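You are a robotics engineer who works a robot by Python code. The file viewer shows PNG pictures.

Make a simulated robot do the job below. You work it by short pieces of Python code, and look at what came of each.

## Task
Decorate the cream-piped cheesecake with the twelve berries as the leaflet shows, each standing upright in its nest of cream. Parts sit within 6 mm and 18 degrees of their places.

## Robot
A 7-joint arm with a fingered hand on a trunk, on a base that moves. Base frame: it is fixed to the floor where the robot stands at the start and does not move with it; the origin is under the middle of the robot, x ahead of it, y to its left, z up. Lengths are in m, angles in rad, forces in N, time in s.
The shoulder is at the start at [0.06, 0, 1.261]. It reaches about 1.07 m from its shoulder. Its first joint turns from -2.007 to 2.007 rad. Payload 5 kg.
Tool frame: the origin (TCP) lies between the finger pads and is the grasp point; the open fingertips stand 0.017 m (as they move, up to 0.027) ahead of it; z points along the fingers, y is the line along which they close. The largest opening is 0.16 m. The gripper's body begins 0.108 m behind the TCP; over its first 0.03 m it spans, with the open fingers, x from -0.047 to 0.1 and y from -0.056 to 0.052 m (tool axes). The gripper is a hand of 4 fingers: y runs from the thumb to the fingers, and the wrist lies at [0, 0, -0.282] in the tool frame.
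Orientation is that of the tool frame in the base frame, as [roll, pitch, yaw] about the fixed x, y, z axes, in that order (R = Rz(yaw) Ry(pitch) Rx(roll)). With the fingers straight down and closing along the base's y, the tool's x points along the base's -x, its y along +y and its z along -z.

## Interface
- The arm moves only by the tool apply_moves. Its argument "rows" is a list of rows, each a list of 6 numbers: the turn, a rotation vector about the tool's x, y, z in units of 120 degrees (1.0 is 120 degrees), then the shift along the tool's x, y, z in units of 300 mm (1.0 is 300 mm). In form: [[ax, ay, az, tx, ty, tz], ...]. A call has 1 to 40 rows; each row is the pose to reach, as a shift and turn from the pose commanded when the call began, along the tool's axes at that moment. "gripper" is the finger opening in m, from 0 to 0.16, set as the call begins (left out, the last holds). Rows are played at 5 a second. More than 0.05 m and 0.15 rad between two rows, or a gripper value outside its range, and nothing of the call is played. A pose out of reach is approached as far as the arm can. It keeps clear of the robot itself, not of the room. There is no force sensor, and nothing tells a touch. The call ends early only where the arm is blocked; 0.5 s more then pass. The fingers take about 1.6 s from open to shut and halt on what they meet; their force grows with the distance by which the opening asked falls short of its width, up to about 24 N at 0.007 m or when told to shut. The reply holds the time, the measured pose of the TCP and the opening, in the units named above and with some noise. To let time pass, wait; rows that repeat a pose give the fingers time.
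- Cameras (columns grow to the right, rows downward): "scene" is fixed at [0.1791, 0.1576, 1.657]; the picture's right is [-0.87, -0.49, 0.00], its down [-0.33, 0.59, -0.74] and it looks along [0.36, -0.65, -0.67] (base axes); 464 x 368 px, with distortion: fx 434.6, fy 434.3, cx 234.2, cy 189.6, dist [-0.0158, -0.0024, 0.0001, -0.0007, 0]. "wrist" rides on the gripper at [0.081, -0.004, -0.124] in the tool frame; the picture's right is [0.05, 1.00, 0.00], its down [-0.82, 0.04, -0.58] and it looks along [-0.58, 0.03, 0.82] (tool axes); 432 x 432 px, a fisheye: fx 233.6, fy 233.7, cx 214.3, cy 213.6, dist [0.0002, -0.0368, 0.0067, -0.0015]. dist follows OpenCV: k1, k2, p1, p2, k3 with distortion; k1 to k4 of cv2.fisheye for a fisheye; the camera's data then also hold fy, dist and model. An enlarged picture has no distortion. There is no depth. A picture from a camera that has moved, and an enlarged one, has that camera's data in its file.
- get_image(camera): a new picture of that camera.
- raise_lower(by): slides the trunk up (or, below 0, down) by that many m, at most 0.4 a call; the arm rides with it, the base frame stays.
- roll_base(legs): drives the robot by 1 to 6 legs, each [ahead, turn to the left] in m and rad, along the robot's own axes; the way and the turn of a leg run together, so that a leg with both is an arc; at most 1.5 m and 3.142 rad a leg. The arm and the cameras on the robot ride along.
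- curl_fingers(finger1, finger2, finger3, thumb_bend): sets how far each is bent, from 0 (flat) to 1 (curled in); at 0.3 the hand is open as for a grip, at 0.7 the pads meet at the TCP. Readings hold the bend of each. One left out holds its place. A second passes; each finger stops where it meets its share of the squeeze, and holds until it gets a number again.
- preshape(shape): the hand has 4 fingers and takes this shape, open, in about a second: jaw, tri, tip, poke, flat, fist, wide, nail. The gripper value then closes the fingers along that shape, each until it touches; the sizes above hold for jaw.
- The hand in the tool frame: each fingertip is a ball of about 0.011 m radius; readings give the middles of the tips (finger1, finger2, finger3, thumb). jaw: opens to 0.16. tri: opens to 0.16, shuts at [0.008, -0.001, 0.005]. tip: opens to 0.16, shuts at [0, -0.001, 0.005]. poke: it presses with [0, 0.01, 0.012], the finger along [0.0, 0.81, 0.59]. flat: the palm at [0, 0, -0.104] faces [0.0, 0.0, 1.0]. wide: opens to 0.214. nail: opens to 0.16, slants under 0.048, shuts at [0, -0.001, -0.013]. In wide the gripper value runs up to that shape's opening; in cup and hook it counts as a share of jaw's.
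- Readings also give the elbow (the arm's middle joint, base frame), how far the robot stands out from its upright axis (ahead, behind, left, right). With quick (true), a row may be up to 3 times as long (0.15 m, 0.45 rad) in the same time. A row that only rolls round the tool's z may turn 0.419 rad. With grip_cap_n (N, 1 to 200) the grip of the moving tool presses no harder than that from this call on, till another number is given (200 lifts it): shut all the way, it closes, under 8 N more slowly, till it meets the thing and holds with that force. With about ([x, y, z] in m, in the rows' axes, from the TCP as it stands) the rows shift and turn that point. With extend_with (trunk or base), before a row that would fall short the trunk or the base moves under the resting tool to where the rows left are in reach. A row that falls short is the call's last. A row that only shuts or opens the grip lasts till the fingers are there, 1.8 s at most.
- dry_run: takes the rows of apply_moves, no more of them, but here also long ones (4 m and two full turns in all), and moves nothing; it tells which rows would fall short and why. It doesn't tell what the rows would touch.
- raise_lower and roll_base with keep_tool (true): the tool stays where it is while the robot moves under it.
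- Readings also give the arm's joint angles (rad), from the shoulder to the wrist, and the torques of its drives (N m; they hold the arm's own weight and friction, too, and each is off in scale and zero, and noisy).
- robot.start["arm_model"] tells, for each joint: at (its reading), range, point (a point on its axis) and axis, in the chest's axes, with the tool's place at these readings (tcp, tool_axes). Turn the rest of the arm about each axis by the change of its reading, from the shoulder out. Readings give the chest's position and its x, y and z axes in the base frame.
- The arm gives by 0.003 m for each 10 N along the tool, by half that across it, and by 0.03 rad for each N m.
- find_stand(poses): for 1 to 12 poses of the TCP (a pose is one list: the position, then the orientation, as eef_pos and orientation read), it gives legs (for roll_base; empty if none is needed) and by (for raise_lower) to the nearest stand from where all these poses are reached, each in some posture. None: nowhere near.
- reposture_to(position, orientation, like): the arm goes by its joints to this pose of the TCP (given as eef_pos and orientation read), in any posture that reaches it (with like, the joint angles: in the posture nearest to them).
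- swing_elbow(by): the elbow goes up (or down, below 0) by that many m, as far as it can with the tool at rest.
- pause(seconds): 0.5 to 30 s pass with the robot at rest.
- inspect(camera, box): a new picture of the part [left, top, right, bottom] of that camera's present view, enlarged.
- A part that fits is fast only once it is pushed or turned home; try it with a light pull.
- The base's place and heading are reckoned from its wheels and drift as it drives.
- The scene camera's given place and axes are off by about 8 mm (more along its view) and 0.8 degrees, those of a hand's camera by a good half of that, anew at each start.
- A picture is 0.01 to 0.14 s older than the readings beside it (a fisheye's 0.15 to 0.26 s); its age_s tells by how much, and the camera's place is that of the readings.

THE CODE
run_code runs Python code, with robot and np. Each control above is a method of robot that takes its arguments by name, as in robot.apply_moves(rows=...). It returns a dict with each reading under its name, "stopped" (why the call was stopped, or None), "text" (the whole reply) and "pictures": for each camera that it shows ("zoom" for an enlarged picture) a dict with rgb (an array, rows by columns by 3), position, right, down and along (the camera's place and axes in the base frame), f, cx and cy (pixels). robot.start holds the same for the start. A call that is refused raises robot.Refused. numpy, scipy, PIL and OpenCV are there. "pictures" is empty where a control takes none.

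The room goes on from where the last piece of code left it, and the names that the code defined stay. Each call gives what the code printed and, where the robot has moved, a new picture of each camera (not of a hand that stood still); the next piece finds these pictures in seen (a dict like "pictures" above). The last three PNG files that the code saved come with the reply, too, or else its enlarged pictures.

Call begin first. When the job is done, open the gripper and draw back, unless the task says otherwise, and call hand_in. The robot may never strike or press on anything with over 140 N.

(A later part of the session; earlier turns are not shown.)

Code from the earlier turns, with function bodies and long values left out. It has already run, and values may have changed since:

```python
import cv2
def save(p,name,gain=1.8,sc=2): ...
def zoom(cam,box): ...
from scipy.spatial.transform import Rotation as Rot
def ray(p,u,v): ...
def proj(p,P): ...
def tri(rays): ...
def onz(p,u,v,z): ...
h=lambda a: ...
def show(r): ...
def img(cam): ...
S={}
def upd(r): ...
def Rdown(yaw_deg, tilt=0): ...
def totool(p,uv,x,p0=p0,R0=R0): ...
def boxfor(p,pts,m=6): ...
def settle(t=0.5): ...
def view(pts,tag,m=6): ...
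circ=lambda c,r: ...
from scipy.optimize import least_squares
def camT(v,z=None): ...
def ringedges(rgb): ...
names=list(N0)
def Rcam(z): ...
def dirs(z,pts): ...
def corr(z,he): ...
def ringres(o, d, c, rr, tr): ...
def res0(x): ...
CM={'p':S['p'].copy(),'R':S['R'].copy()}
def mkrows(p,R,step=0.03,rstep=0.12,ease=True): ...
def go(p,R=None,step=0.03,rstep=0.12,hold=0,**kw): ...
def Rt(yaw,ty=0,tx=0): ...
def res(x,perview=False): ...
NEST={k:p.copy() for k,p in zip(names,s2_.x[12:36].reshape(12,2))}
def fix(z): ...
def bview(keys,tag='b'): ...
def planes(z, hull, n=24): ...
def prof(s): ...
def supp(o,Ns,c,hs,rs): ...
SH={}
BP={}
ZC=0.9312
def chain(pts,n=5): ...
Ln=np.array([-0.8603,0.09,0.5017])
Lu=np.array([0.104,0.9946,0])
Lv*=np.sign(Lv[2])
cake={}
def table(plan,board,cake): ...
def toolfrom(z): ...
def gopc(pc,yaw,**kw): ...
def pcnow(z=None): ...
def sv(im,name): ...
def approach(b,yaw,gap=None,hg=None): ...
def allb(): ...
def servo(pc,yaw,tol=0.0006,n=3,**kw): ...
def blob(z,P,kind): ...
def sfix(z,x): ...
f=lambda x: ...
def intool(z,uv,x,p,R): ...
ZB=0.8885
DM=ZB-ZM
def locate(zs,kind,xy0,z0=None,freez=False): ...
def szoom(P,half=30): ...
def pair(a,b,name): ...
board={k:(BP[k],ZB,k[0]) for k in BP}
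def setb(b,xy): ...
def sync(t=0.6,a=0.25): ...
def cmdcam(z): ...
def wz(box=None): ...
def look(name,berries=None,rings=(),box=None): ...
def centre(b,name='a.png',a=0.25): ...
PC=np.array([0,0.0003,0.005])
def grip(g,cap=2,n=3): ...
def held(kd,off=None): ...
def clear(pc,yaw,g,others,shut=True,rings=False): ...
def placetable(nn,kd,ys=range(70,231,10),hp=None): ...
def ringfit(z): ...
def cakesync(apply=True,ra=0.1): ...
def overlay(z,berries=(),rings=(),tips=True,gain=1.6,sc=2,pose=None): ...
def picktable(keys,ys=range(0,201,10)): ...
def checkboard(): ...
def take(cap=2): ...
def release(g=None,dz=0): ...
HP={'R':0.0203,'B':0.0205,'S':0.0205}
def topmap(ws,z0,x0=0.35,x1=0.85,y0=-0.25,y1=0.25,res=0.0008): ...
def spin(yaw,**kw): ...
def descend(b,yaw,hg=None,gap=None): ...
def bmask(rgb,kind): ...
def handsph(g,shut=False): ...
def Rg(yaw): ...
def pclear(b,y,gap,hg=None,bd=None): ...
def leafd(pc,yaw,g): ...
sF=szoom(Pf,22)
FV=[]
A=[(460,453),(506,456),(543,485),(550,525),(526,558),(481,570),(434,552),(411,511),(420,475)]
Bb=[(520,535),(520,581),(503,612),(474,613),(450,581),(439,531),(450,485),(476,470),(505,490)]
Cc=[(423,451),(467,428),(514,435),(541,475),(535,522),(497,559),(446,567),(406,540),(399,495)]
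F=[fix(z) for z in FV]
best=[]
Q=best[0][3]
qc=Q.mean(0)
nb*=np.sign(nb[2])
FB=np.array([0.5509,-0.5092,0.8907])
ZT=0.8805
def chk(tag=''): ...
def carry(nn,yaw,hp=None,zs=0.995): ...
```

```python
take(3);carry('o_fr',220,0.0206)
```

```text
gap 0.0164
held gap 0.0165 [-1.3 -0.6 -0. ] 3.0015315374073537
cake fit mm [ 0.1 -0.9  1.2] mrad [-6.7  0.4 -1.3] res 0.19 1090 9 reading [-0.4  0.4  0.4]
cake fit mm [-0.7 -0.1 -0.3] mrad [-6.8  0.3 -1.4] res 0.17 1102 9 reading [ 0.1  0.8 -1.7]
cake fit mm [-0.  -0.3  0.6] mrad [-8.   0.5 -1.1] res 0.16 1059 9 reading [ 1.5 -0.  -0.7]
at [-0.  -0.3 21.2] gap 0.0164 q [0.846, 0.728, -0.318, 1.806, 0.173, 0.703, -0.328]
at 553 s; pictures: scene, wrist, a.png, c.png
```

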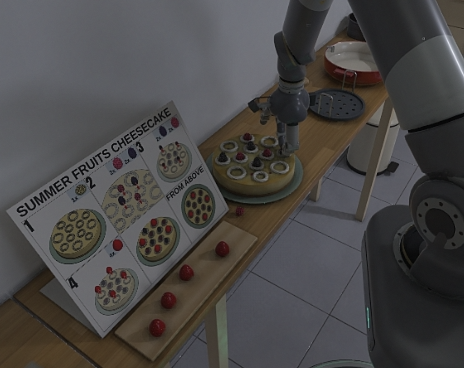

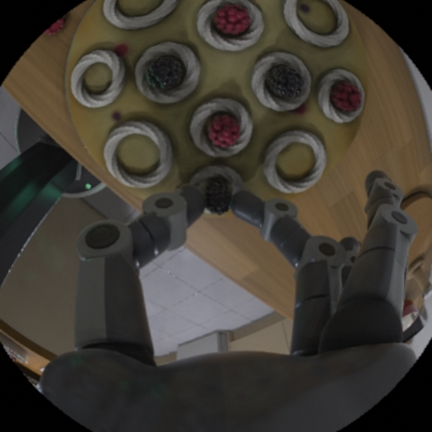

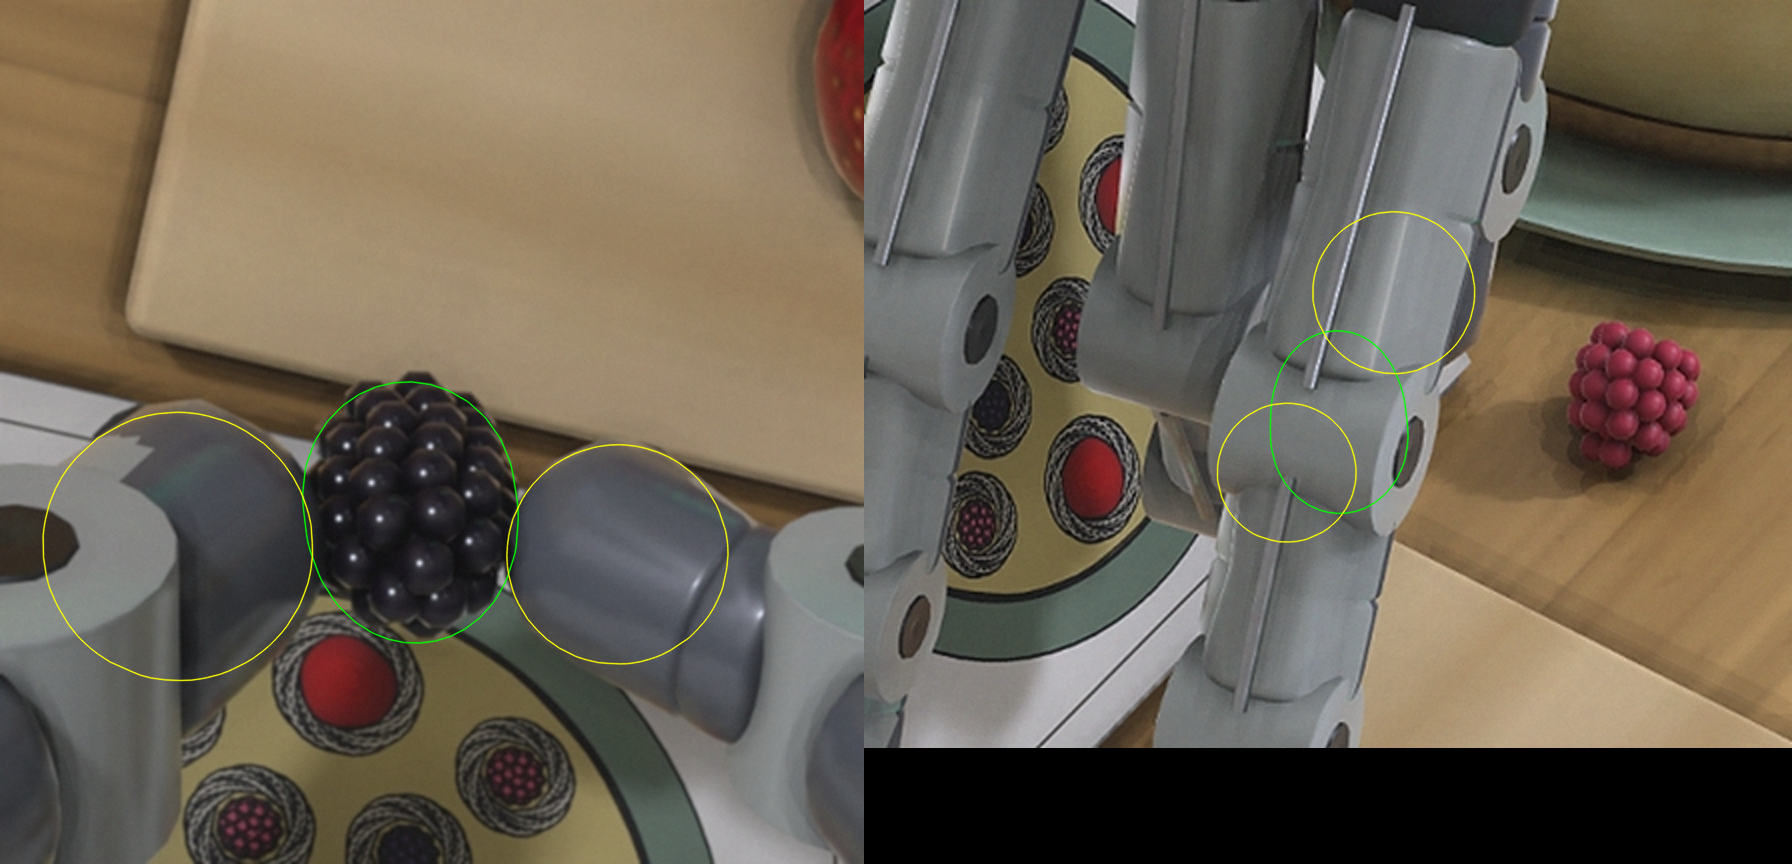

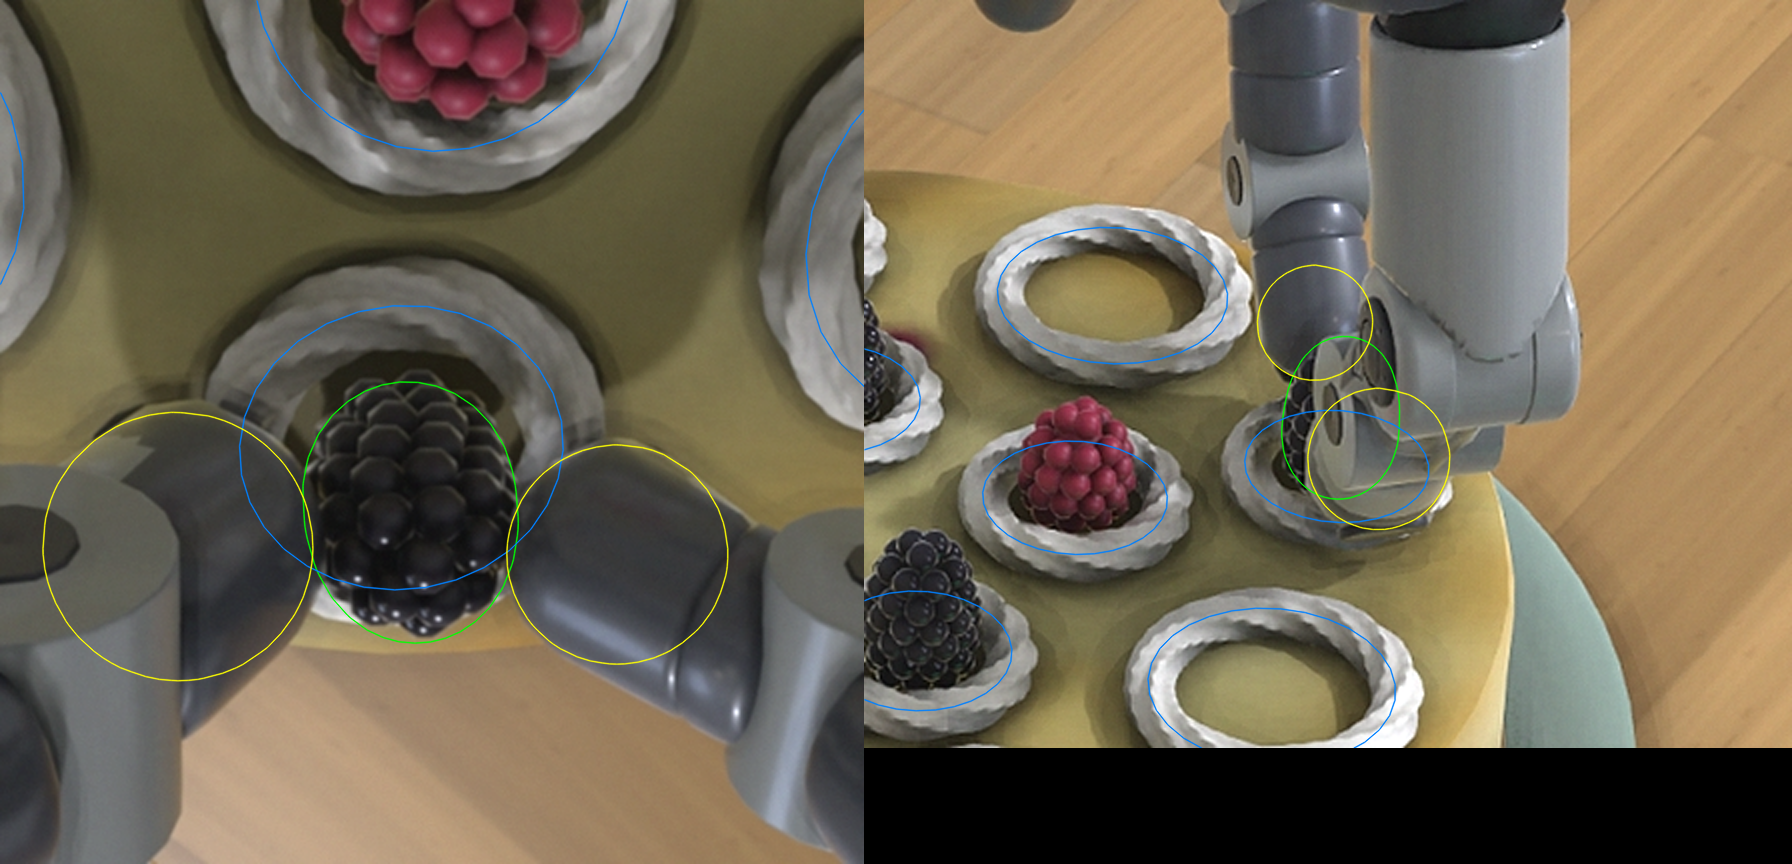

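```python
gopc(pcnow()-[0,0,0.0009],220);settle(0.5)
release(0.025)
CC=np.array([0.5955,-0.669]);LC=np.array([0.5792,-0.5068,0.8862]);ex=np.array([0.9946,-0.104,0]);ey=np.array([0.104,0.9946,0])
def boxd(q,lo,hi):
    d=np.maximum(np.maximum(lo-q,q-hi),0);ins=np.minimum(np.max(np.maximum(lo-q,q-hi),1),0);return np.linalg.norm(d,axis=1)+ins
def world(P,r):
    d={}
    q=P-LC;d['leaf']=(boxd(np.c_[q@Lu,q@Lv,q@Ln],np.array([0,0,-0.003]),np.array([0.43,0.31,0]))-r).min()
    d['stand']=(boxd(np.c_[q@ex,q@ey,P[:,2]],np.array([0,0,0.87]),np.array([0.16,0.43,0.8825]))-r).min()
    q=P-[0.4745,-0.4555,0];d['board']=(boxd(np.c_[q@ex,q@ey,P[:,2]],np.array([0,0,0.87]),np.array([0.10,0.365,ZB]))-r).min()
    q=P-[0.457,-0.51,0];d['table']=(boxd(np.c_[q@ex,q@ey,P[:,2]],np.array([0,-1,0.85]),np.array([0.4,1,ZT]))-r).min()
    rho=np.linalg.norm(P[:,:2]-CC,axis=1)
    d['plate']=(boxd(np.c_[rho,P[:,2]],np.array([-1,0.87]),np.array([0.135,0.892]))-r).min()
    d['cake']=(boxd(np.c_[rho,P[:,2]],np.array([-1,0.87]),np.array([0.111,ZC+0.009]))-r).min()
    for k,(xy,z0,kind) in list(board.items())+list(cake.items()):
        hs,rs=prof(SH[kind]);rho=np.linalg.norm(P[:,:2]-xy,axis=1)
        d[k]=(np.hypot(np.clip(rho[:,None]-rs[None]-0.001,0,None),P[:,2:3]-z0+DM-hs[None]).min(1)-r).min()
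    return d
def RR(yaw,lean,tx): return Rt(yaw,0,tx)@Rot.from_euler('y',lean,degrees=True).as_matrix()
def wclear(pc,R,g,shut=True,skip=()):
    s=np.vstack([handsph(g,shut),[[0,0,-.16,.055],[0,0,-.21,.05],[0,0,-.28,.06],[.1,0,-.14,.022]]]);P=pc+(s[:,:3]-PC)@R.T
    d=world(P,s[:,3]);d={k:v for k,v in d.items() if k not in skip};k=min(d,key=d.get);return d[k],k
for lean in (0,15,30,40):
    print(lean,' '.join('%d:%.1f%s/%.1f'%(y,1000*c,k[:2],1000*c2) for y in [40,50,60,70,120,130,135,140,145,150,160] for pc in [np.r_[FB[:2],ZT+0.0150]] for c,k in [min(wclear(pc,RR(y,lean,0),0.030,False,['table']),wclear(pc,RR(y,lean,0),0.018,True,['table']))] for c2 in [wclear(pc,RR(y,lean,0),0.018,True,[k for k in world(pc[None],0) if k!='table'])[0]]))
```

```text
cake fit mm [0.4 0.4 0.6] mrad [-5.7  1.7 -1.3] res 0.19 1078 10 reading [ 0.6  1.1 -0.5]
placed o_fr None None
0 40:-8.4ca/1.1 50:-2.2ca/1.1 60:1.0pl/1.1 70:1.3le/1.1 120:-2.3le/1.1 130:-1.4le/1.1 135:-8.0ca/1.1 140:-17.0ca/1.1 145:-25.5ca/1.1 150:-34.5ca/1.1 160:-46.7ca/1.1
15 40:-4.5pl/0.5 50:-3.1bo/0.5 60:0.4le/0.5 70:-9.2le/0.5 120:-2.2le/0.5 130:0.2le/0.5 135:-0.5ca/0.5 140:-10.7ca/0.5 145:-20.9ca/0.5 150:-30.8ca/0.5 160:-39.3ca/0.5
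30 40:-21.7le/-3.3 50:-14.4le/-3.3 60:-14.2le/-3.3 70:-16.3le/0.7 120:-2.5le/0.7 130:-1.9le/-0.2 135:-0.6le/-3.0 140:-5.4ca/-3.3 145:-15.5ca/-3.3 150:-25.4ca/-3.3 160:-33.0ca/-3.3
40 40:-32.0le/-8.6 50:-17.4le/-8.6 60:-19.4le/-8.6 70:-17.6le/-2.0 120:-2.7le/1.4 130:-1.8le/-4.4 135:-0.6le/-8.4 140:-1.0ca/-8.6 145:-11.0ca/-8.6 150:-21.0ca/-8.6 160:-29.8ca/-8.6
at 560 s; pictures: scene, wrist, a.png
```

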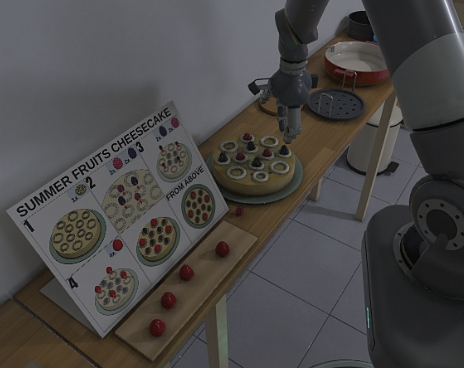

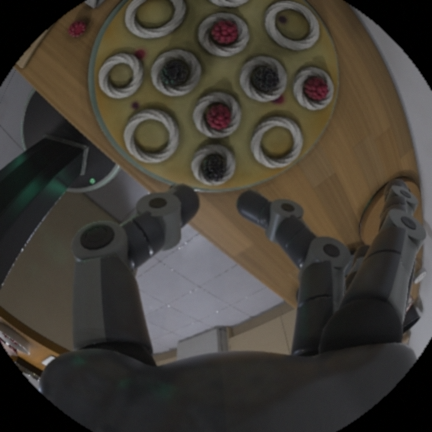

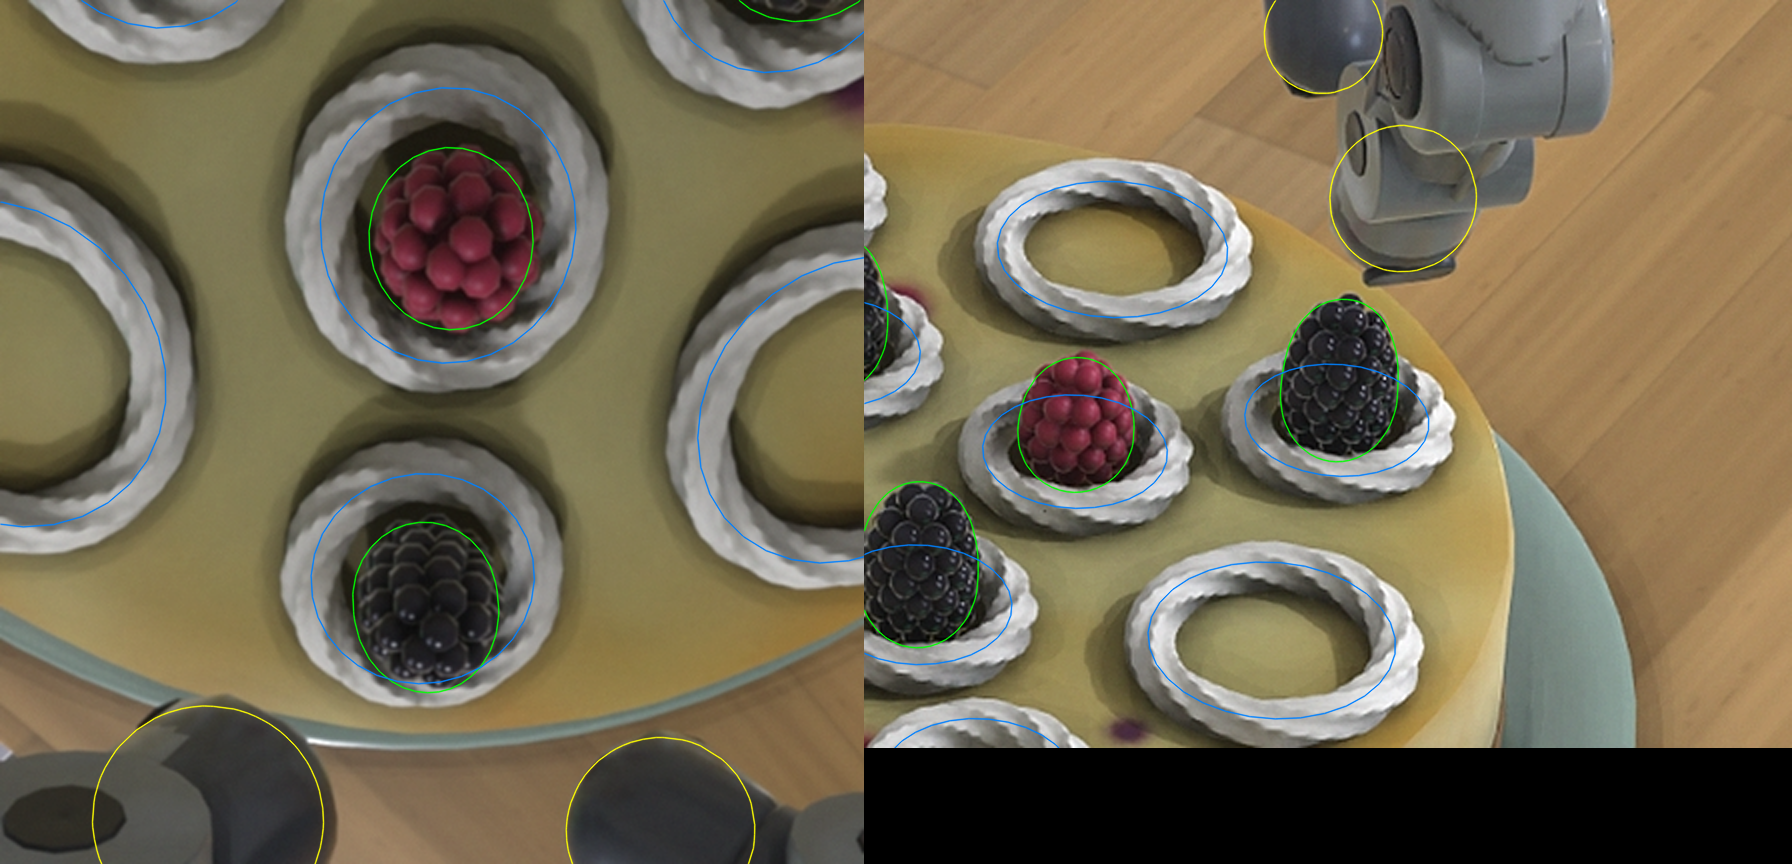

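```python
_hs2=handsph
def handsph(g,shut=False):
    yf=g/2+.0105;yt=-g/2-.0122
    return np.vstack([_hs2(g,shut),[[x,yt-.0037,.0168,.0017] for x in(-.006,.006)],[[x,yf,.0166,.0017] for x in(-.005,.005)]])
RH=np.array([0,0.0007,0.0022,0.0045,0.007,0.010,0.013,0.016,0.0185,0.0205,0.0218,0.0222]);RRad=np.array([0.007,0.0086,0.0093,0.0096,0.0099,0.0099,0.0094,0.0083,0.0068,0.005,0.0026,0])
HC=0.010
def rpts(c,u,n=24):
    e1=np.cross(u,[0.31,0.17,0.93]);e1/=np.linalg.norm(e1);e2=np.cross(u,e1);a=np.linspace(0,2*np.pi,n,endpoint=False)
    return np.vstack([c+(hh-HC)*u+r*(np.cos(a)[:,None]*e1+np.sin(a)[:,None]*e2) for hh,r in zip(RH,RRad)])
def rfit(zs,c0,u0,freeu=False,zfix=None):
    O=[]
    for z in zs:
        zf=z if z.get('cam')=='scene' else fix(z);hl=blob(zf,c0,'R')
        if hl is not None:O.append((zf['position'],planes(zf,hl,32)))
    def f(x):
        u=u0+x[4:7]*freeu;u=u/np.linalg.norm(u);c=np.r_[x[:2],x[2] if zfix is None else zfix];P=rpts(c,u,48)
        return np.r_[np.concatenate([((P-o)@Ns.T).max(0)+x[3] for o,Ns in O])*1000,x[4:7]*1,(x[2]-c0[2])*30]
    s=least_squares(f,np.r_[c0,0,0,0,0],x_scale=np.r_[[.001]*4,.1,.1,.1],diff_step=None,loss='soft_l1',f_scale=0.4)
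    u=u0+s.x[4:7]*freeu
    return np.r_[s.x[:2],s.x[2] if zfix is None else zfix],u/np.linalg.norm(u),s.x[3],np.std(s.fun),len(O)
U=-nb
print(rfit(FV+[sF],FB,U),rfit(FV+[sF],FB,U,True))
FB=rfit(FV+[sF],FB,U)[0];print('lowest',rpts(FB,U)[:,2].min())
res_=[]
for y in range(54,78,3):
  for lean in (-20,-10,-5,0,5,10):
    for tx in (-3,0,3):
        R=RR(y,lean,tx);a=R[:,1]*[1,1,0];a/=np.linalg.norm(a);q=(rpts(FB,U)-FB)@a
        g=q.max()-q.min()+0.0045;pc=FB+a*(q.max()+q.min())/2
        s=handsph(g);low=(((s[:,:3]-PC)@R.T)[:,2]-s[:,3]).min();pc[2]=ZT+0.001-low
        c,k=min(wclear(pc,R,g,False,['table']),wclear(pc,R,0.019,True,['table']));res_.append((round(c*1000,1),k,y,lean,tx,round(g,4),round((pc[2]-ZT)*1000,1)))
res_.sort(reverse=True)
for r_ in res_[:14]:print(r_)
```

```text
(array([ 0.5509, -0.508 ,  0.891 ]), array([-0.082 ,  0.8033, -0.59  ]), np.float64(7.564864450988524e-05), np.float64(0.3565558628468015), 4) (array([ 0.551 , -0.5081,  0.8909]), array([-0.0185,  0.7233, -0.6903]), np.float64(0.000197526011031741), np.float64(0.3020178564544754), 4)
lowest 0.8805701122342938
(np.float64(4.3), 'leaf', 63, -5, 3, np.float64(0.0264), np.float64(16.2))
(np.float64(4.2), 'leaf', 63, 5, 3, np.float64(0.0264), np.float64(16.2))
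(np.float64(4.2), 'leaf', 63, 0, 3, np.float64(0.0264), np.float64(15.9))
(np.float64(3.6), 'leaf', 63, 5, 0, np.float64(0.0264), np.float64(15.2))
(np.float64(3.6), 'leaf', 63, 5, -3, np.float64(0.0264), np.float64(16.7))
(np.float64(3.6), 'leaf', 63, 0, 0, np.float64(0.0264), np.float64(14.9))
(np.float64(3.6), 'leaf', 63, 0, -3, np.float64(0.0264), np.float64(16.4))
(np.float64(3.4), 'board', 60, 0, 3, np.float64(0.0266), np.float64(15.9))
(np.float64(3.2), 'leaf', 66, -10, 3, np.float64(0.0261), np.float64(16.4))
(np.float64(3.1), 'leaf', 66, -5, 3, np.float64(0.0261), np.float64(16.2))
(np.float64(2.9), 'plate', 60, 10, -3, np.float64(0.0266), np.float64(16.9))
(np.float64(2.9), 'leaf', 66, 0, 3, np.float64(0.0261), np.float64(15.9))
(np.float64(2.8), 'plate', 60, 10, 0, np.float64(0.0266), np.float64(15.4))
(np.float64(2.8), 'plate', 60, 5, -3, np.float64(0.0266), np.float64(16.7))
at 560 s; pictures: none, as the robot has not moved
```

```python
allk=list(world(FB[None],0))
def tipsok(pc,R,g):
    # clearance of everything but the pinching tips against all obstacles
    s=np.vstack([handsph(g,True),[[0,0,-.16,.055],[0,0,-.21,.05],[0,0,-.28,.06],[.1,0,-.14,.022]]])
    s=s[np.linalg.norm(s[:,:3]-PC,axis=1)>0.047];P=pc+(s[:,:3]-PC)@R.T;d=world(P,s[:,3]);k=min(d,key=d.get);return round(d[k]*1000),k[:2]
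for spot,z0 in [((0.50,-0.435),ZB),((0.515,-0.43),ZB),((0.49,-0.495),ZT),((0.505,-0.495),ZT)]:
    pc=np.r_[spot,z0+0.0145]
    print(spot)
    for lean in (-38,-47,50):
        print('  ',lean,' '.join('%d:%d%s'%((y,)+tipsok(pc,RR(y,lean,0),0.03)) for y in range(30,161,10)))
```

```text
(0.5, -0.435)
   -38 30:17bo 40:20bo 50:21bo 60:18bo 70:15bo 80:6ca 90:-6ca 100:-7ca 110:-7ca 120:-7ca 130:-7ca 140:-15le 150:-17le 160:-14le
   -47 30:16bo 40:19bo 50:19bo 60:15bo 70:12bo 80:-5ca 90:-27ca 100:-33ca 110:-33ca 120:-33ca 130:-31ca 140:-11ca 150:-33le 160:-54le
   50 30:-38le 40:-17le 50:7le 60:11bo 70:11bo 80:11bo 90:11bo 100:7S1 110:-1S1 120:-8S1 130:-10S1 140:-7S1 150:0S1 160:6S1
(0.515, -0.43)
   -38 30:13bo 40:14bo 50:16bo 60:15bo 70:14bo 80:0ca 90:-7ca 100:-7ca 110:-7ca 120:-7ca 130:-6ca 140:-10le 150:-15le 160:-24le
   -47 30:11bo 40:13bo 50:14bo 60:12bo 70:11ca 80:-14ca 90:-30ca 100:-33ca 110:-33ca 120:-33ca 130:-25ca 140:-19le 150:-45le 160:-56le
   50 30:-51le 40:-29le 50:-5le 60:4le 70:7le 80:11bo 90:11bo 100:11bo 110:3S1 120:-2S1 130:-9S1 140:-14S1 150:-13S1 160:-6S1
(0.49, -0.495)
   -38 30:13bo 40:12ca 50:6ca 60:2ca 70:2ca 80:-10ca 90:-15ca 100:-15ca 110:-17i_ 120:-22i_ 130:-15ca 140:-15ca 150:-16ca 160:-22ca
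   -47 30:12ta 40:12ta 50:5ca 60:0ca 70:-2ca 80:-17ca 90:-37ca 100:-41ca 110:-41ca 120:-41ca 130:-41ca 140:-41ca 150:-37ca 160:-28ca
   50 30:-39le 40:-17le 50:4S1 60:11ta 70:11ta 80:11ta 90:11ta 100:8bo 110:5bo 120:3bo 130:3bo 140:3bo 150:3bo 160:3bo
(0.505, -0.495)
   -38 30:7bo 40:3ca 50:-3ca 60:-5ca 70:-4ca 80:-12ca 90:-15ca 100:-15ca 110:-25i_ 120:-25i_ 130:-15ca 140:-16ca 150:-21ca 160:-28ca
   -47 30:6bo 40:3ca 50:-4ca 60:-9ca 70:-8ca 80:-32ca 90:-41ca 100:-41ca 110:-41ca 120:-41ca 130:-41ca 140:-41ca 150:-37ca 160:-36ca
   50 30:-52le 40:-30le 50:-7le 60:2le 70:6le 80:11ta 90:11ta 100:7bo 110:4bo 120:3bo 130:3bo 140:3bo 150:3bo 160:-4ta
at 560 s; pictures: none, as the robot has not moved
```

```python
def gp(pc,R,**kw): return go(np.array(pc)-R@PC,R,**kw)
gopc([0.50,-0.56,1.02],150);gopc([0.52,-0.53,1.01],63,gripper=0.027);S['yaw']=63
SP=np.array([0.502,-0.433])
def dry(seq):
    rows=[]
    for pc,R in seq:
        p=np.array(pc)-R@PC;rows.append(list(map(float,np.r_[Rot.from_matrix(CM['R'].T@R).as_rotvec()/np.radians(120),CM['R'].T@(p-CM['p'])/0.3])))
    return robot.dry_run(rows=rows)['text']
print(dry([(np.r_[FB[:2],0.896],RR(63,3,0)),(np.r_[SP,0.93],RR(63,3,0)),(np.r_[SP,0.903],RR(52,-38,0)),(np.r_[SP,0.96],RR(60,0,0)),(np.r_[SP,0.903],RR(78,50,0)),(np.r_[SP,0.93],RR(65,0,0)),(np.r_[SP,0.903],RR(50,-47,0))]))
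R1_=RR(63,3,0);aa=R1_[:,1]*[1,1,0];aa/=np.linalg.norm(aa)
def rlook(name,c,u,box=None):
    z=wz(box);s=szoom(pcnow());ims=[]
    for zz,g in ((z,1.7),(s,2.1)):
        im=overlay(zz,gain=g);zf=zz if zz.get('cam')=='scene' else fix(zz)
        cv2.polylines(im,[cv2.convexHull(np.round((proj(zf,rpts(c,u))*2+.5)*8).astype(np.int32))],True,(0,255,0),1,cv2.LINE_AA,3);ims.append(im)
    pair(*ims,name);return z,s
gp(np.r_[FB[:2],0.96],R1_,step=0.02);print(sync(a=0.4)[1:])
gp(np.r_[FB[:2],0.925],R1_,step=0.012);print(sync(a=0.4)[1:])
c,_,dr_,e,n=rfit([wz()],FB,U,zfix=0.891);print(c,FB,dr_,e);rlook('a.png',c,U);print(S['r']['finger_gap'],S['r']['joint angles'])
```

```text
every row is in reach
fingertips at the last pose, as now bent (base frame): [[0.384, -0.38, 0.893], [0.485, -0.416, 0.9], [0.411, -0.348, 0.937], [0.522, -0.45, 0.902]]
(array([-0.2,  1. , -1.3]), array([ 1.8, -2. ,  1. ]))
(array([ 0.7, -0.7, -1.1]), array([ 1.3, -1.1,  0.1]))
[ 0.5511 -0.5074  0.891 ] [ 0.5509 -0.508   0.891 ] 0.0001104184936835871 0.15593229193033434
0.0254 [-0.106, 0.949, -0.967, 2.073, 0.876, 0.909, 2.154]
at 572 s; pictures: scene, wrist, a.png
```

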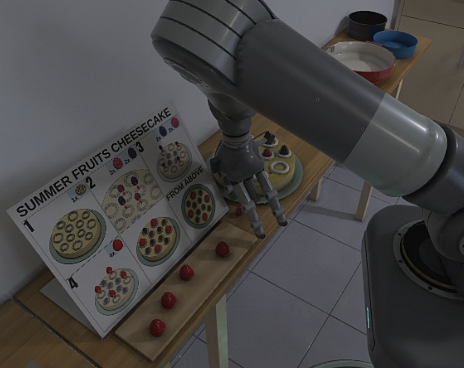

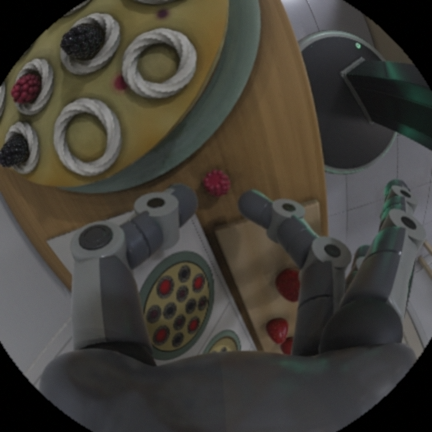

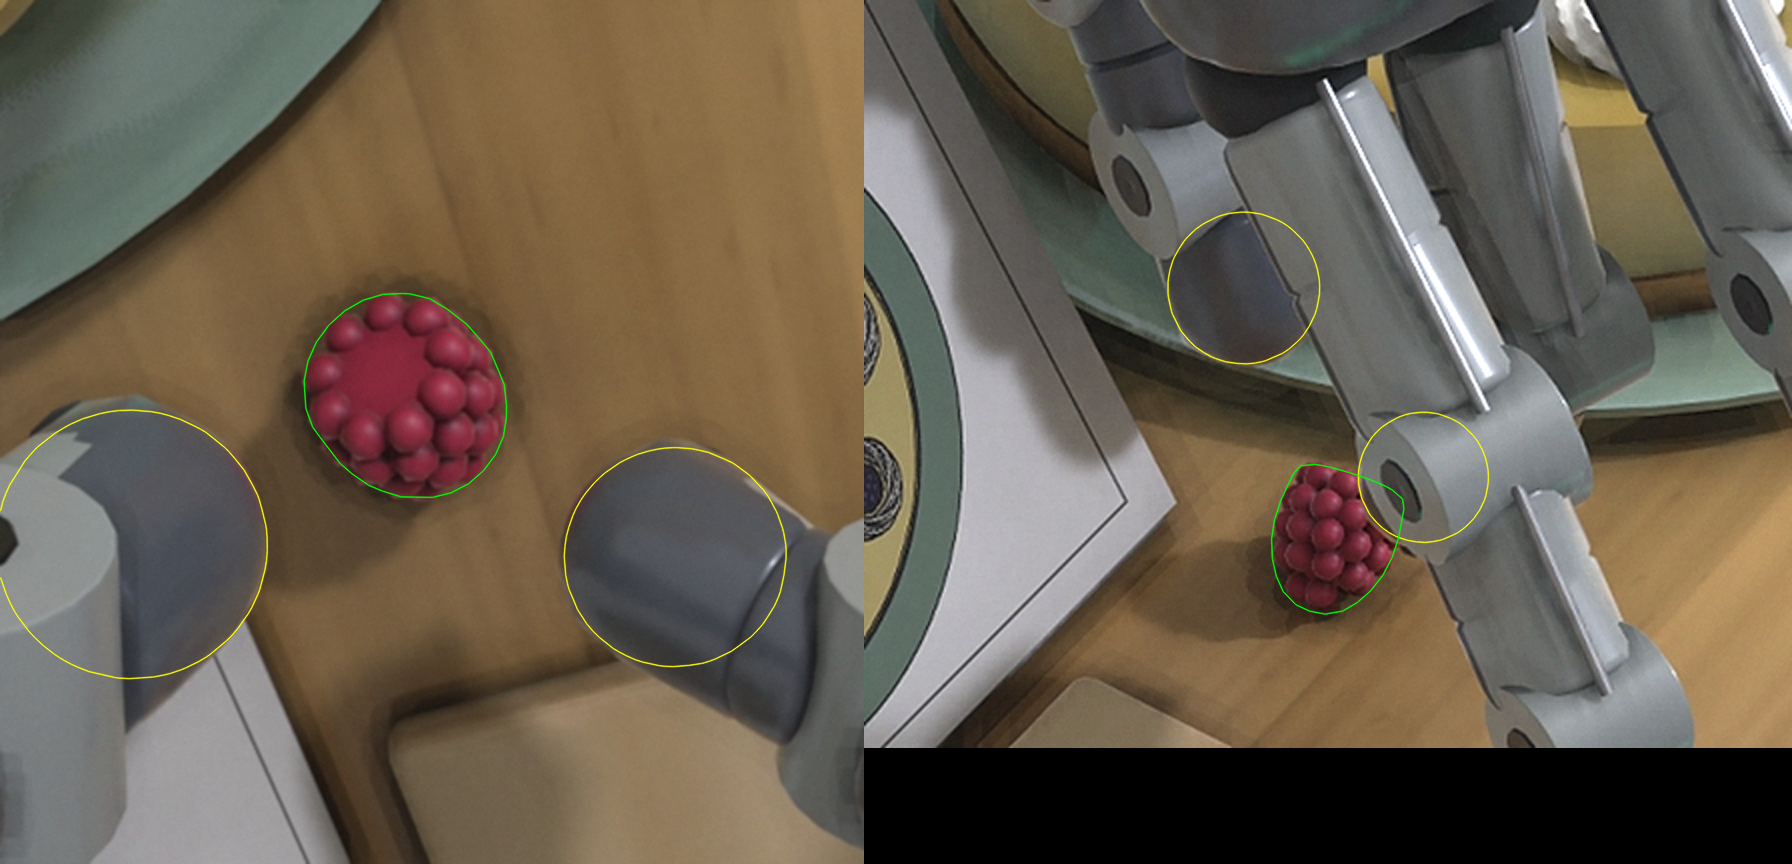

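```python
from scipy.spatial import ConvexHull
def contact(c,u,ctr,dirn,r):
    # slide a ball along dirn until it meets the berry; return contact point and outward normal
    hh=np.linspace(0,RH[-1],120);rr=np.interp(hh,RH,RRad);hh=np.r_[np.zeros(20),hh];rr=np.r_[np.linspace(0,RRad[0],20),rr]
    for t in np.arange(0,0.02,0.00005):
        p=ctr+t*dirn;q=p-c;ax=q@u+HC;rad=q-(q@u)*u;rho=np.linalg.norm(rad);d=np.hypot(hh-ax,rr-rho);j=d.argmin()
        if d[j]<=r: cp=c+(hh[j]-HC)*u+rr[j]*rad/rho;return cp,(p-cp)/d[j],t
def fric(c,u,pc,R):
    t=contact(c,u,pc+R@(np.array([0,-0.03,0.0042])-PC),R[:,1],0.0122);f=contact(c,u,pc+R@(np.array([0,0.03,0.0065])-PC),-R[:,1],0.0103)
    l=f[0]-t[0];l/=np.linalg.norm(l);return np.degrees(np.arccos(-t[1]@l)).round(),np.degrees(np.arccos(f[1]@l)).round()
FB=c;xx=R1_[:,0]*[1,1,0];xx/=np.linalg.norm(xx)
for dx in (-2,-1,0,1,2,3,4): print(dx,fric(FB,U,np.r_[(FB+dx/1000*xx)[:2],0.8958],R1_))
print('upright ref',[ (hg,fric(np.array([0,0,HC]),np.array([0,0,1.]),np.array([0,0,hg/1000]),RR(130,0,-3))) for hg in (16,17,18,19)])
q=(rpts(FB,U)-FB)@aa;print(q.min(),q.max())
```

```text
-2 (np.float64(18.0), np.float64(20.0))
-1 (np.float64(14.0), np.float64(17.0))
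0 (np.float64(12.0), np.float64(16.0))
1 (np.float64(12.0), np.float64(19.0))
2 (np.float64(8.0), np.float64(23.0))
3 (np.float64(4.0), np.float64(25.0))
4 (np.float64(4.0), np.float64(23.0))
upright ref [(16, (np.float64(14.0), np.float64(13.0))), (17, (np.float64(17.0), np.float64(20.0))), (18, (np.float64(22.0), np.float64(18.0))), (19, (np.float64(21.0), np.float64(19.0)))]
-0.011802914122654912 0.010088655669980254
at 572 s; pictures: none, as the robot has not moved
```

```python
def tgt(c,z): return np.r_[(c-0.0012*aa)[:2],z]
gp(tgt(FB,0.908),R1_,step=0.006);print(sync(a=0.3)[1:])
c,_,dr_,e,n=rfit([wz()],FB,U,zfix=0.891);print(c,dr_,e);FB=c
gp(tgt(FB,0.900),R1_,step=0.003);print(sync(a=0.3)[1:])
c,_,dr_,e,n=rfit([wz()],FB,U,zfix=0.891);print(c,dr_,e);FB=c;rlook('b.png',c,U,[130,110,290,270]);show(S['r'])
gp(tgt(FB,0.8960),R1_,step=0.002);print(sync(a=0.2)[1:])
c,_,dr_,e,n=rfit([wz()],FB,U,zfix=0.891);print(c,dr_,e,CM['R'].T@(c-pcnow())*1000);rlook('a.png',c,U);show(S['r'])
```

```text
(array([-0.4,  0.4, -0.3]), array([ 2.2, -1.8,  0.9]))
[ 0.5511 -0.5067  0.891 ] 6.695266651926199e-05 0.16886554569222073
(array([ 0.6,  0.6, -0.1]), array([ 1. , -2. ,  0.3]))
[ 0.5504 -0.5072  0.891 ] 5.421056934118268e-05 0.1590175936902883
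{'t': 575.8, 'eef_pos': [0.5534, -0.5062, 0.9044], 'orientation': [-3.14, -0.051, -2.042], 'finger_gap': 0.0254, 'bend': [0.02, 0.63, 0.02, 0.64], 'fingertips': [[0.0295, 0.1239, -0.0145], [0.0005, 0.024, 0.0076], [-0.0292, 0.1242, -0.0152], [-0.0009, -0.0251, 0.0032]], 'stopped': None}
(array([ 0. ,  1.2, -1.1]), array([ 0.9, -1.2,  0.3]))
[ 0.5508 -0.507   0.891 ] 8.223304704813375e-05 0.1372677496281167 [-0.336   0.886   4.7611]
{'t': 577.6, 'eef_pos': [0.551, -0.5058, 0.8997], 'orientation': [-3.14, -0.051, -2.042], 'finger_gap': 0.0254, 'bend': [0.02, 0.63, 0.02, 0.64], 'fingertips': [[0.0295, 0.1239, -0.0145], [0.0005, 0.024, 0.0076], [-0.0292, 0.1242, -0.0152], [-0.0009, -0.0251, 0.0032]], 'stopped': None}
at 578 s; pictures: scene, wrist, b.png, a.png
```

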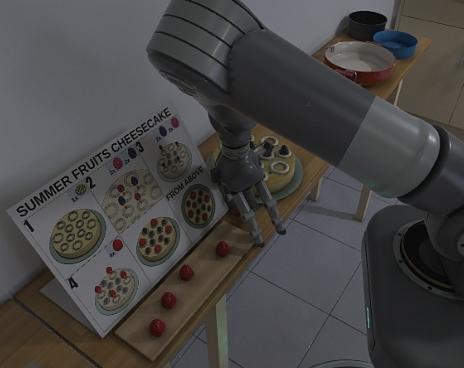

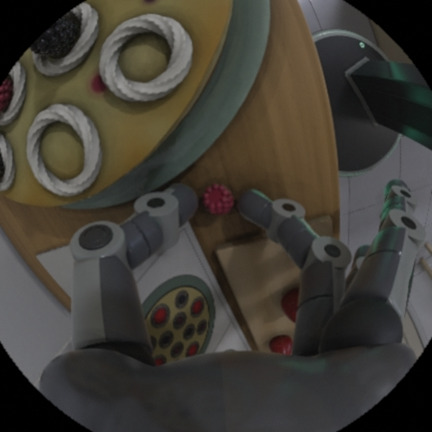

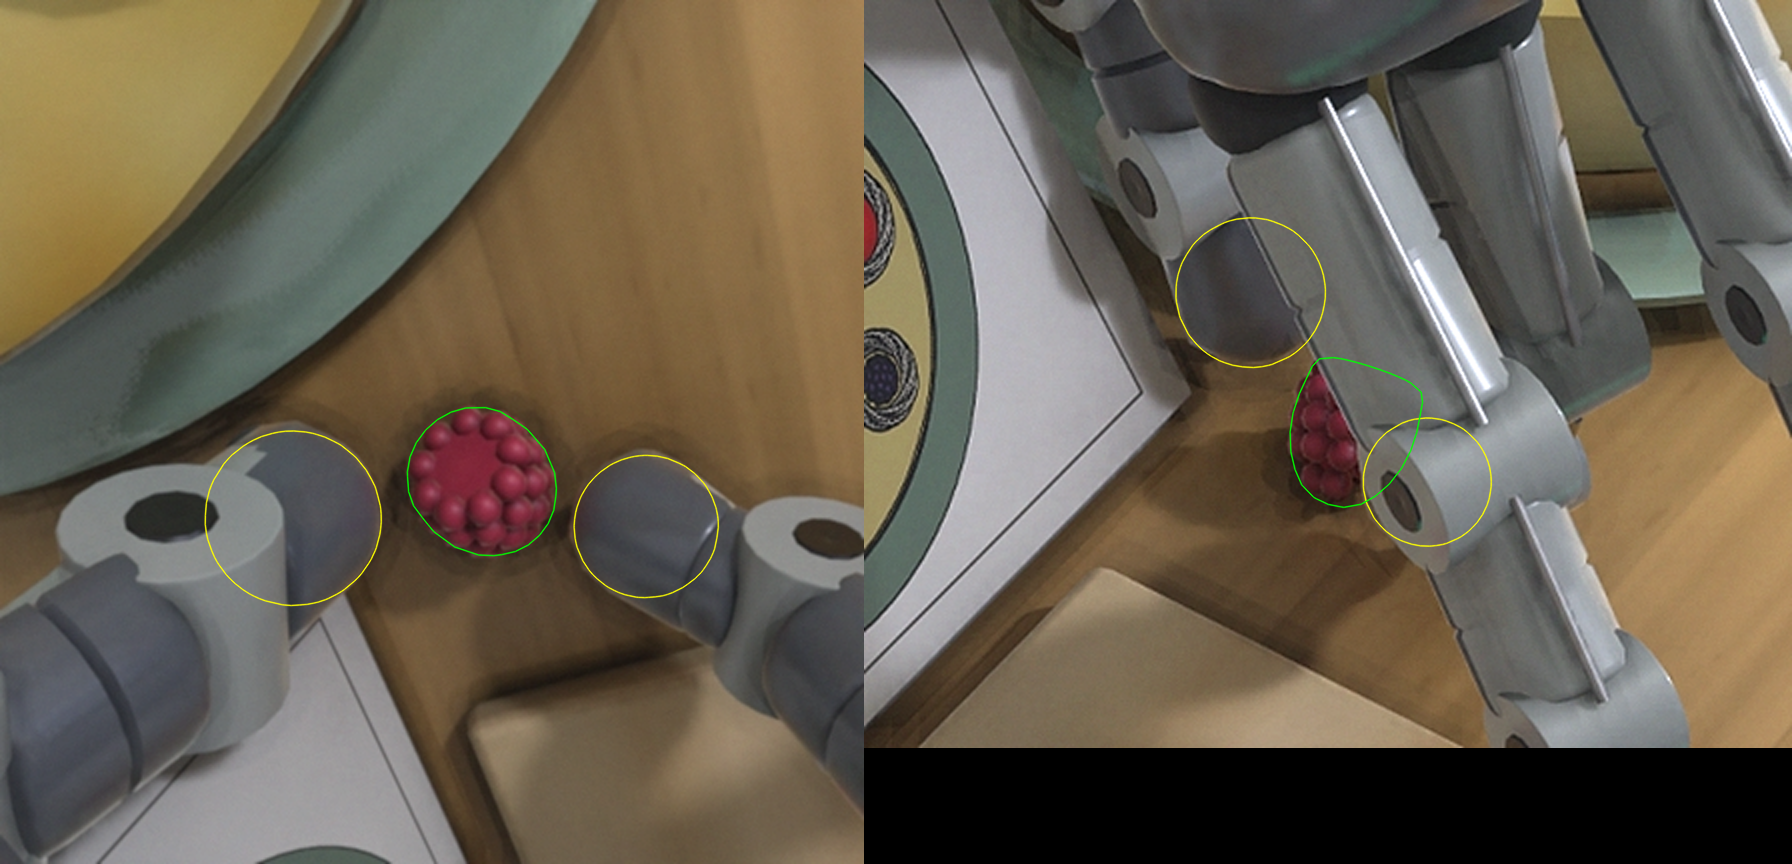

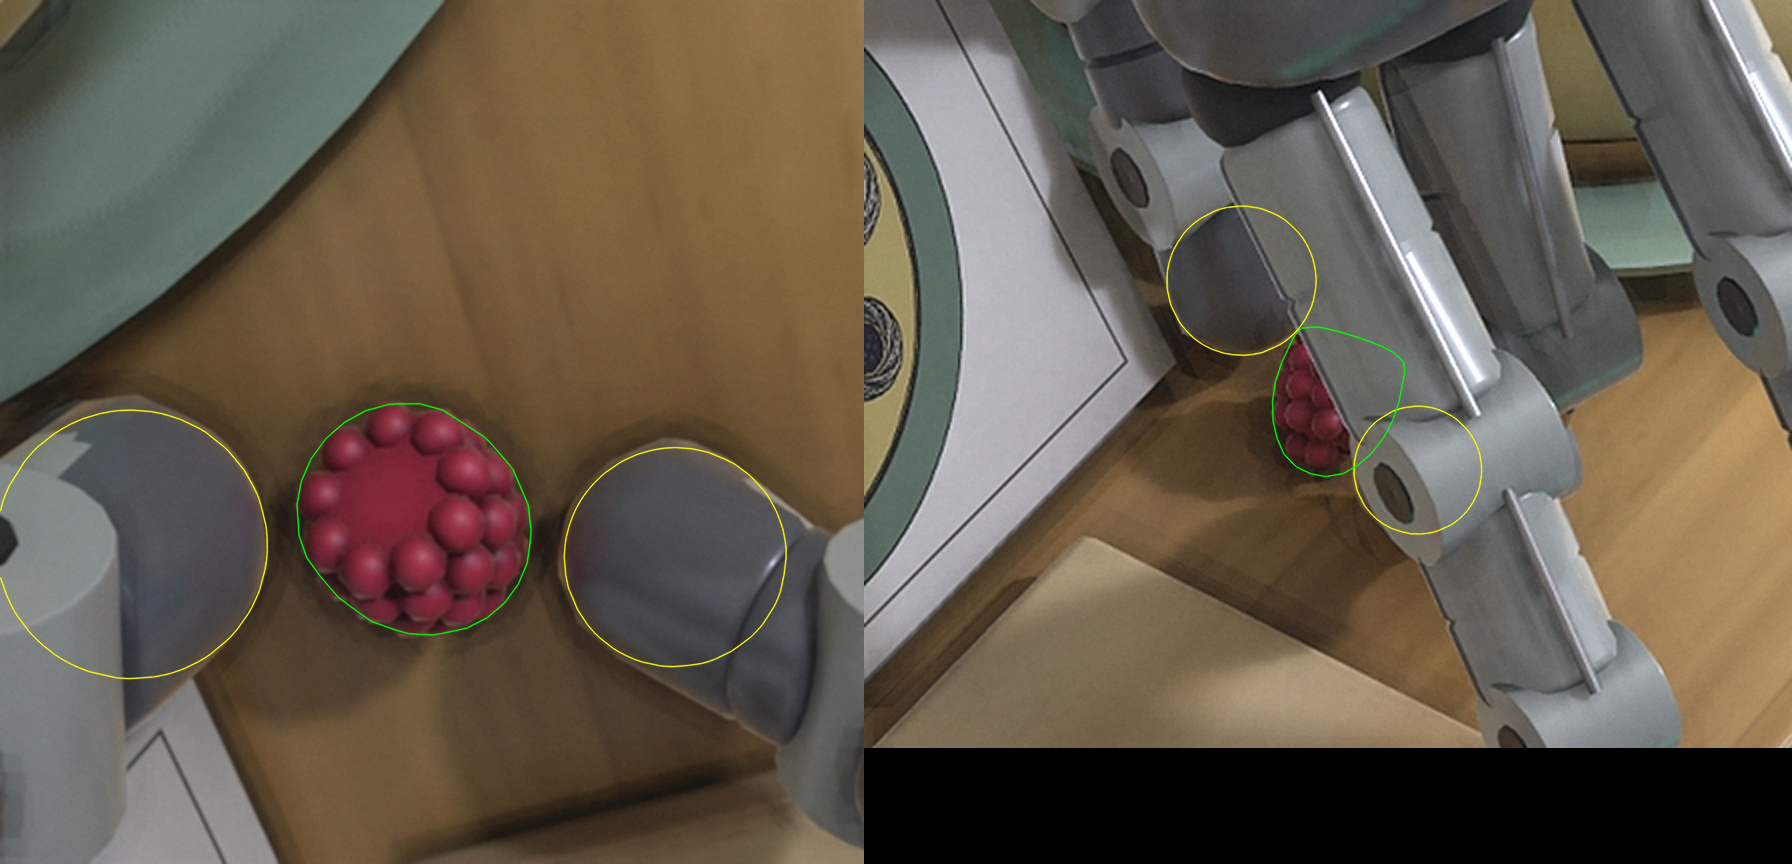

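```python
FB=c;cT=CM['R'].T@(FB-pcnow());uT=CM['R'].T@U
grip(0.0,3);settle(1.0);show(S['r']);rlook('b.png',FB,U)
gp(pcnow()+[0,0,0.005],R1_,step=0.003);gp(pcnow()+[-0.008,0.002,0.015],R1_,step=0.006);settle(1.0);show(S['r'])
rlook('a.png',pcnow()+CM['R']@cT,CM['R']@uT);
```

```text
{'t': 579.9, 'eef_pos': [0.5511, -0.5058, 0.8997], 'orientation': [-3.14, -0.051, -2.042], 'finger_gap': 0.0173, 'bend': [0.14, 0.65, 0.14, 0.66], 'fingertips': [[0.0295, 0.1108, -0.0048], [0.0003, 0.0197, 0.0057], [-0.0305, 0.1119, -0.005], [0.0002, -0.0225, 0.0042]], 'stopped': None}
{'t': 583.2, 'eef_pos': [0.5437, -0.5042, 0.9208], 'orientation': [-3.14, -0.051, -2.042], 'finger_gap': 0.0173, 'bend': [0.14, 0.65, 0.14, 0.66], 'fingertips': [[0.0295, 0.1108, -0.0048], [0.0003, 0.0197, 0.0057], [-0.0305, 0.1119, -0.005], [0.0002, -0.0225, 0.0042]], 'stopped': None}
at 583 s; pictures: scene, wrist, b.png, a.png
```

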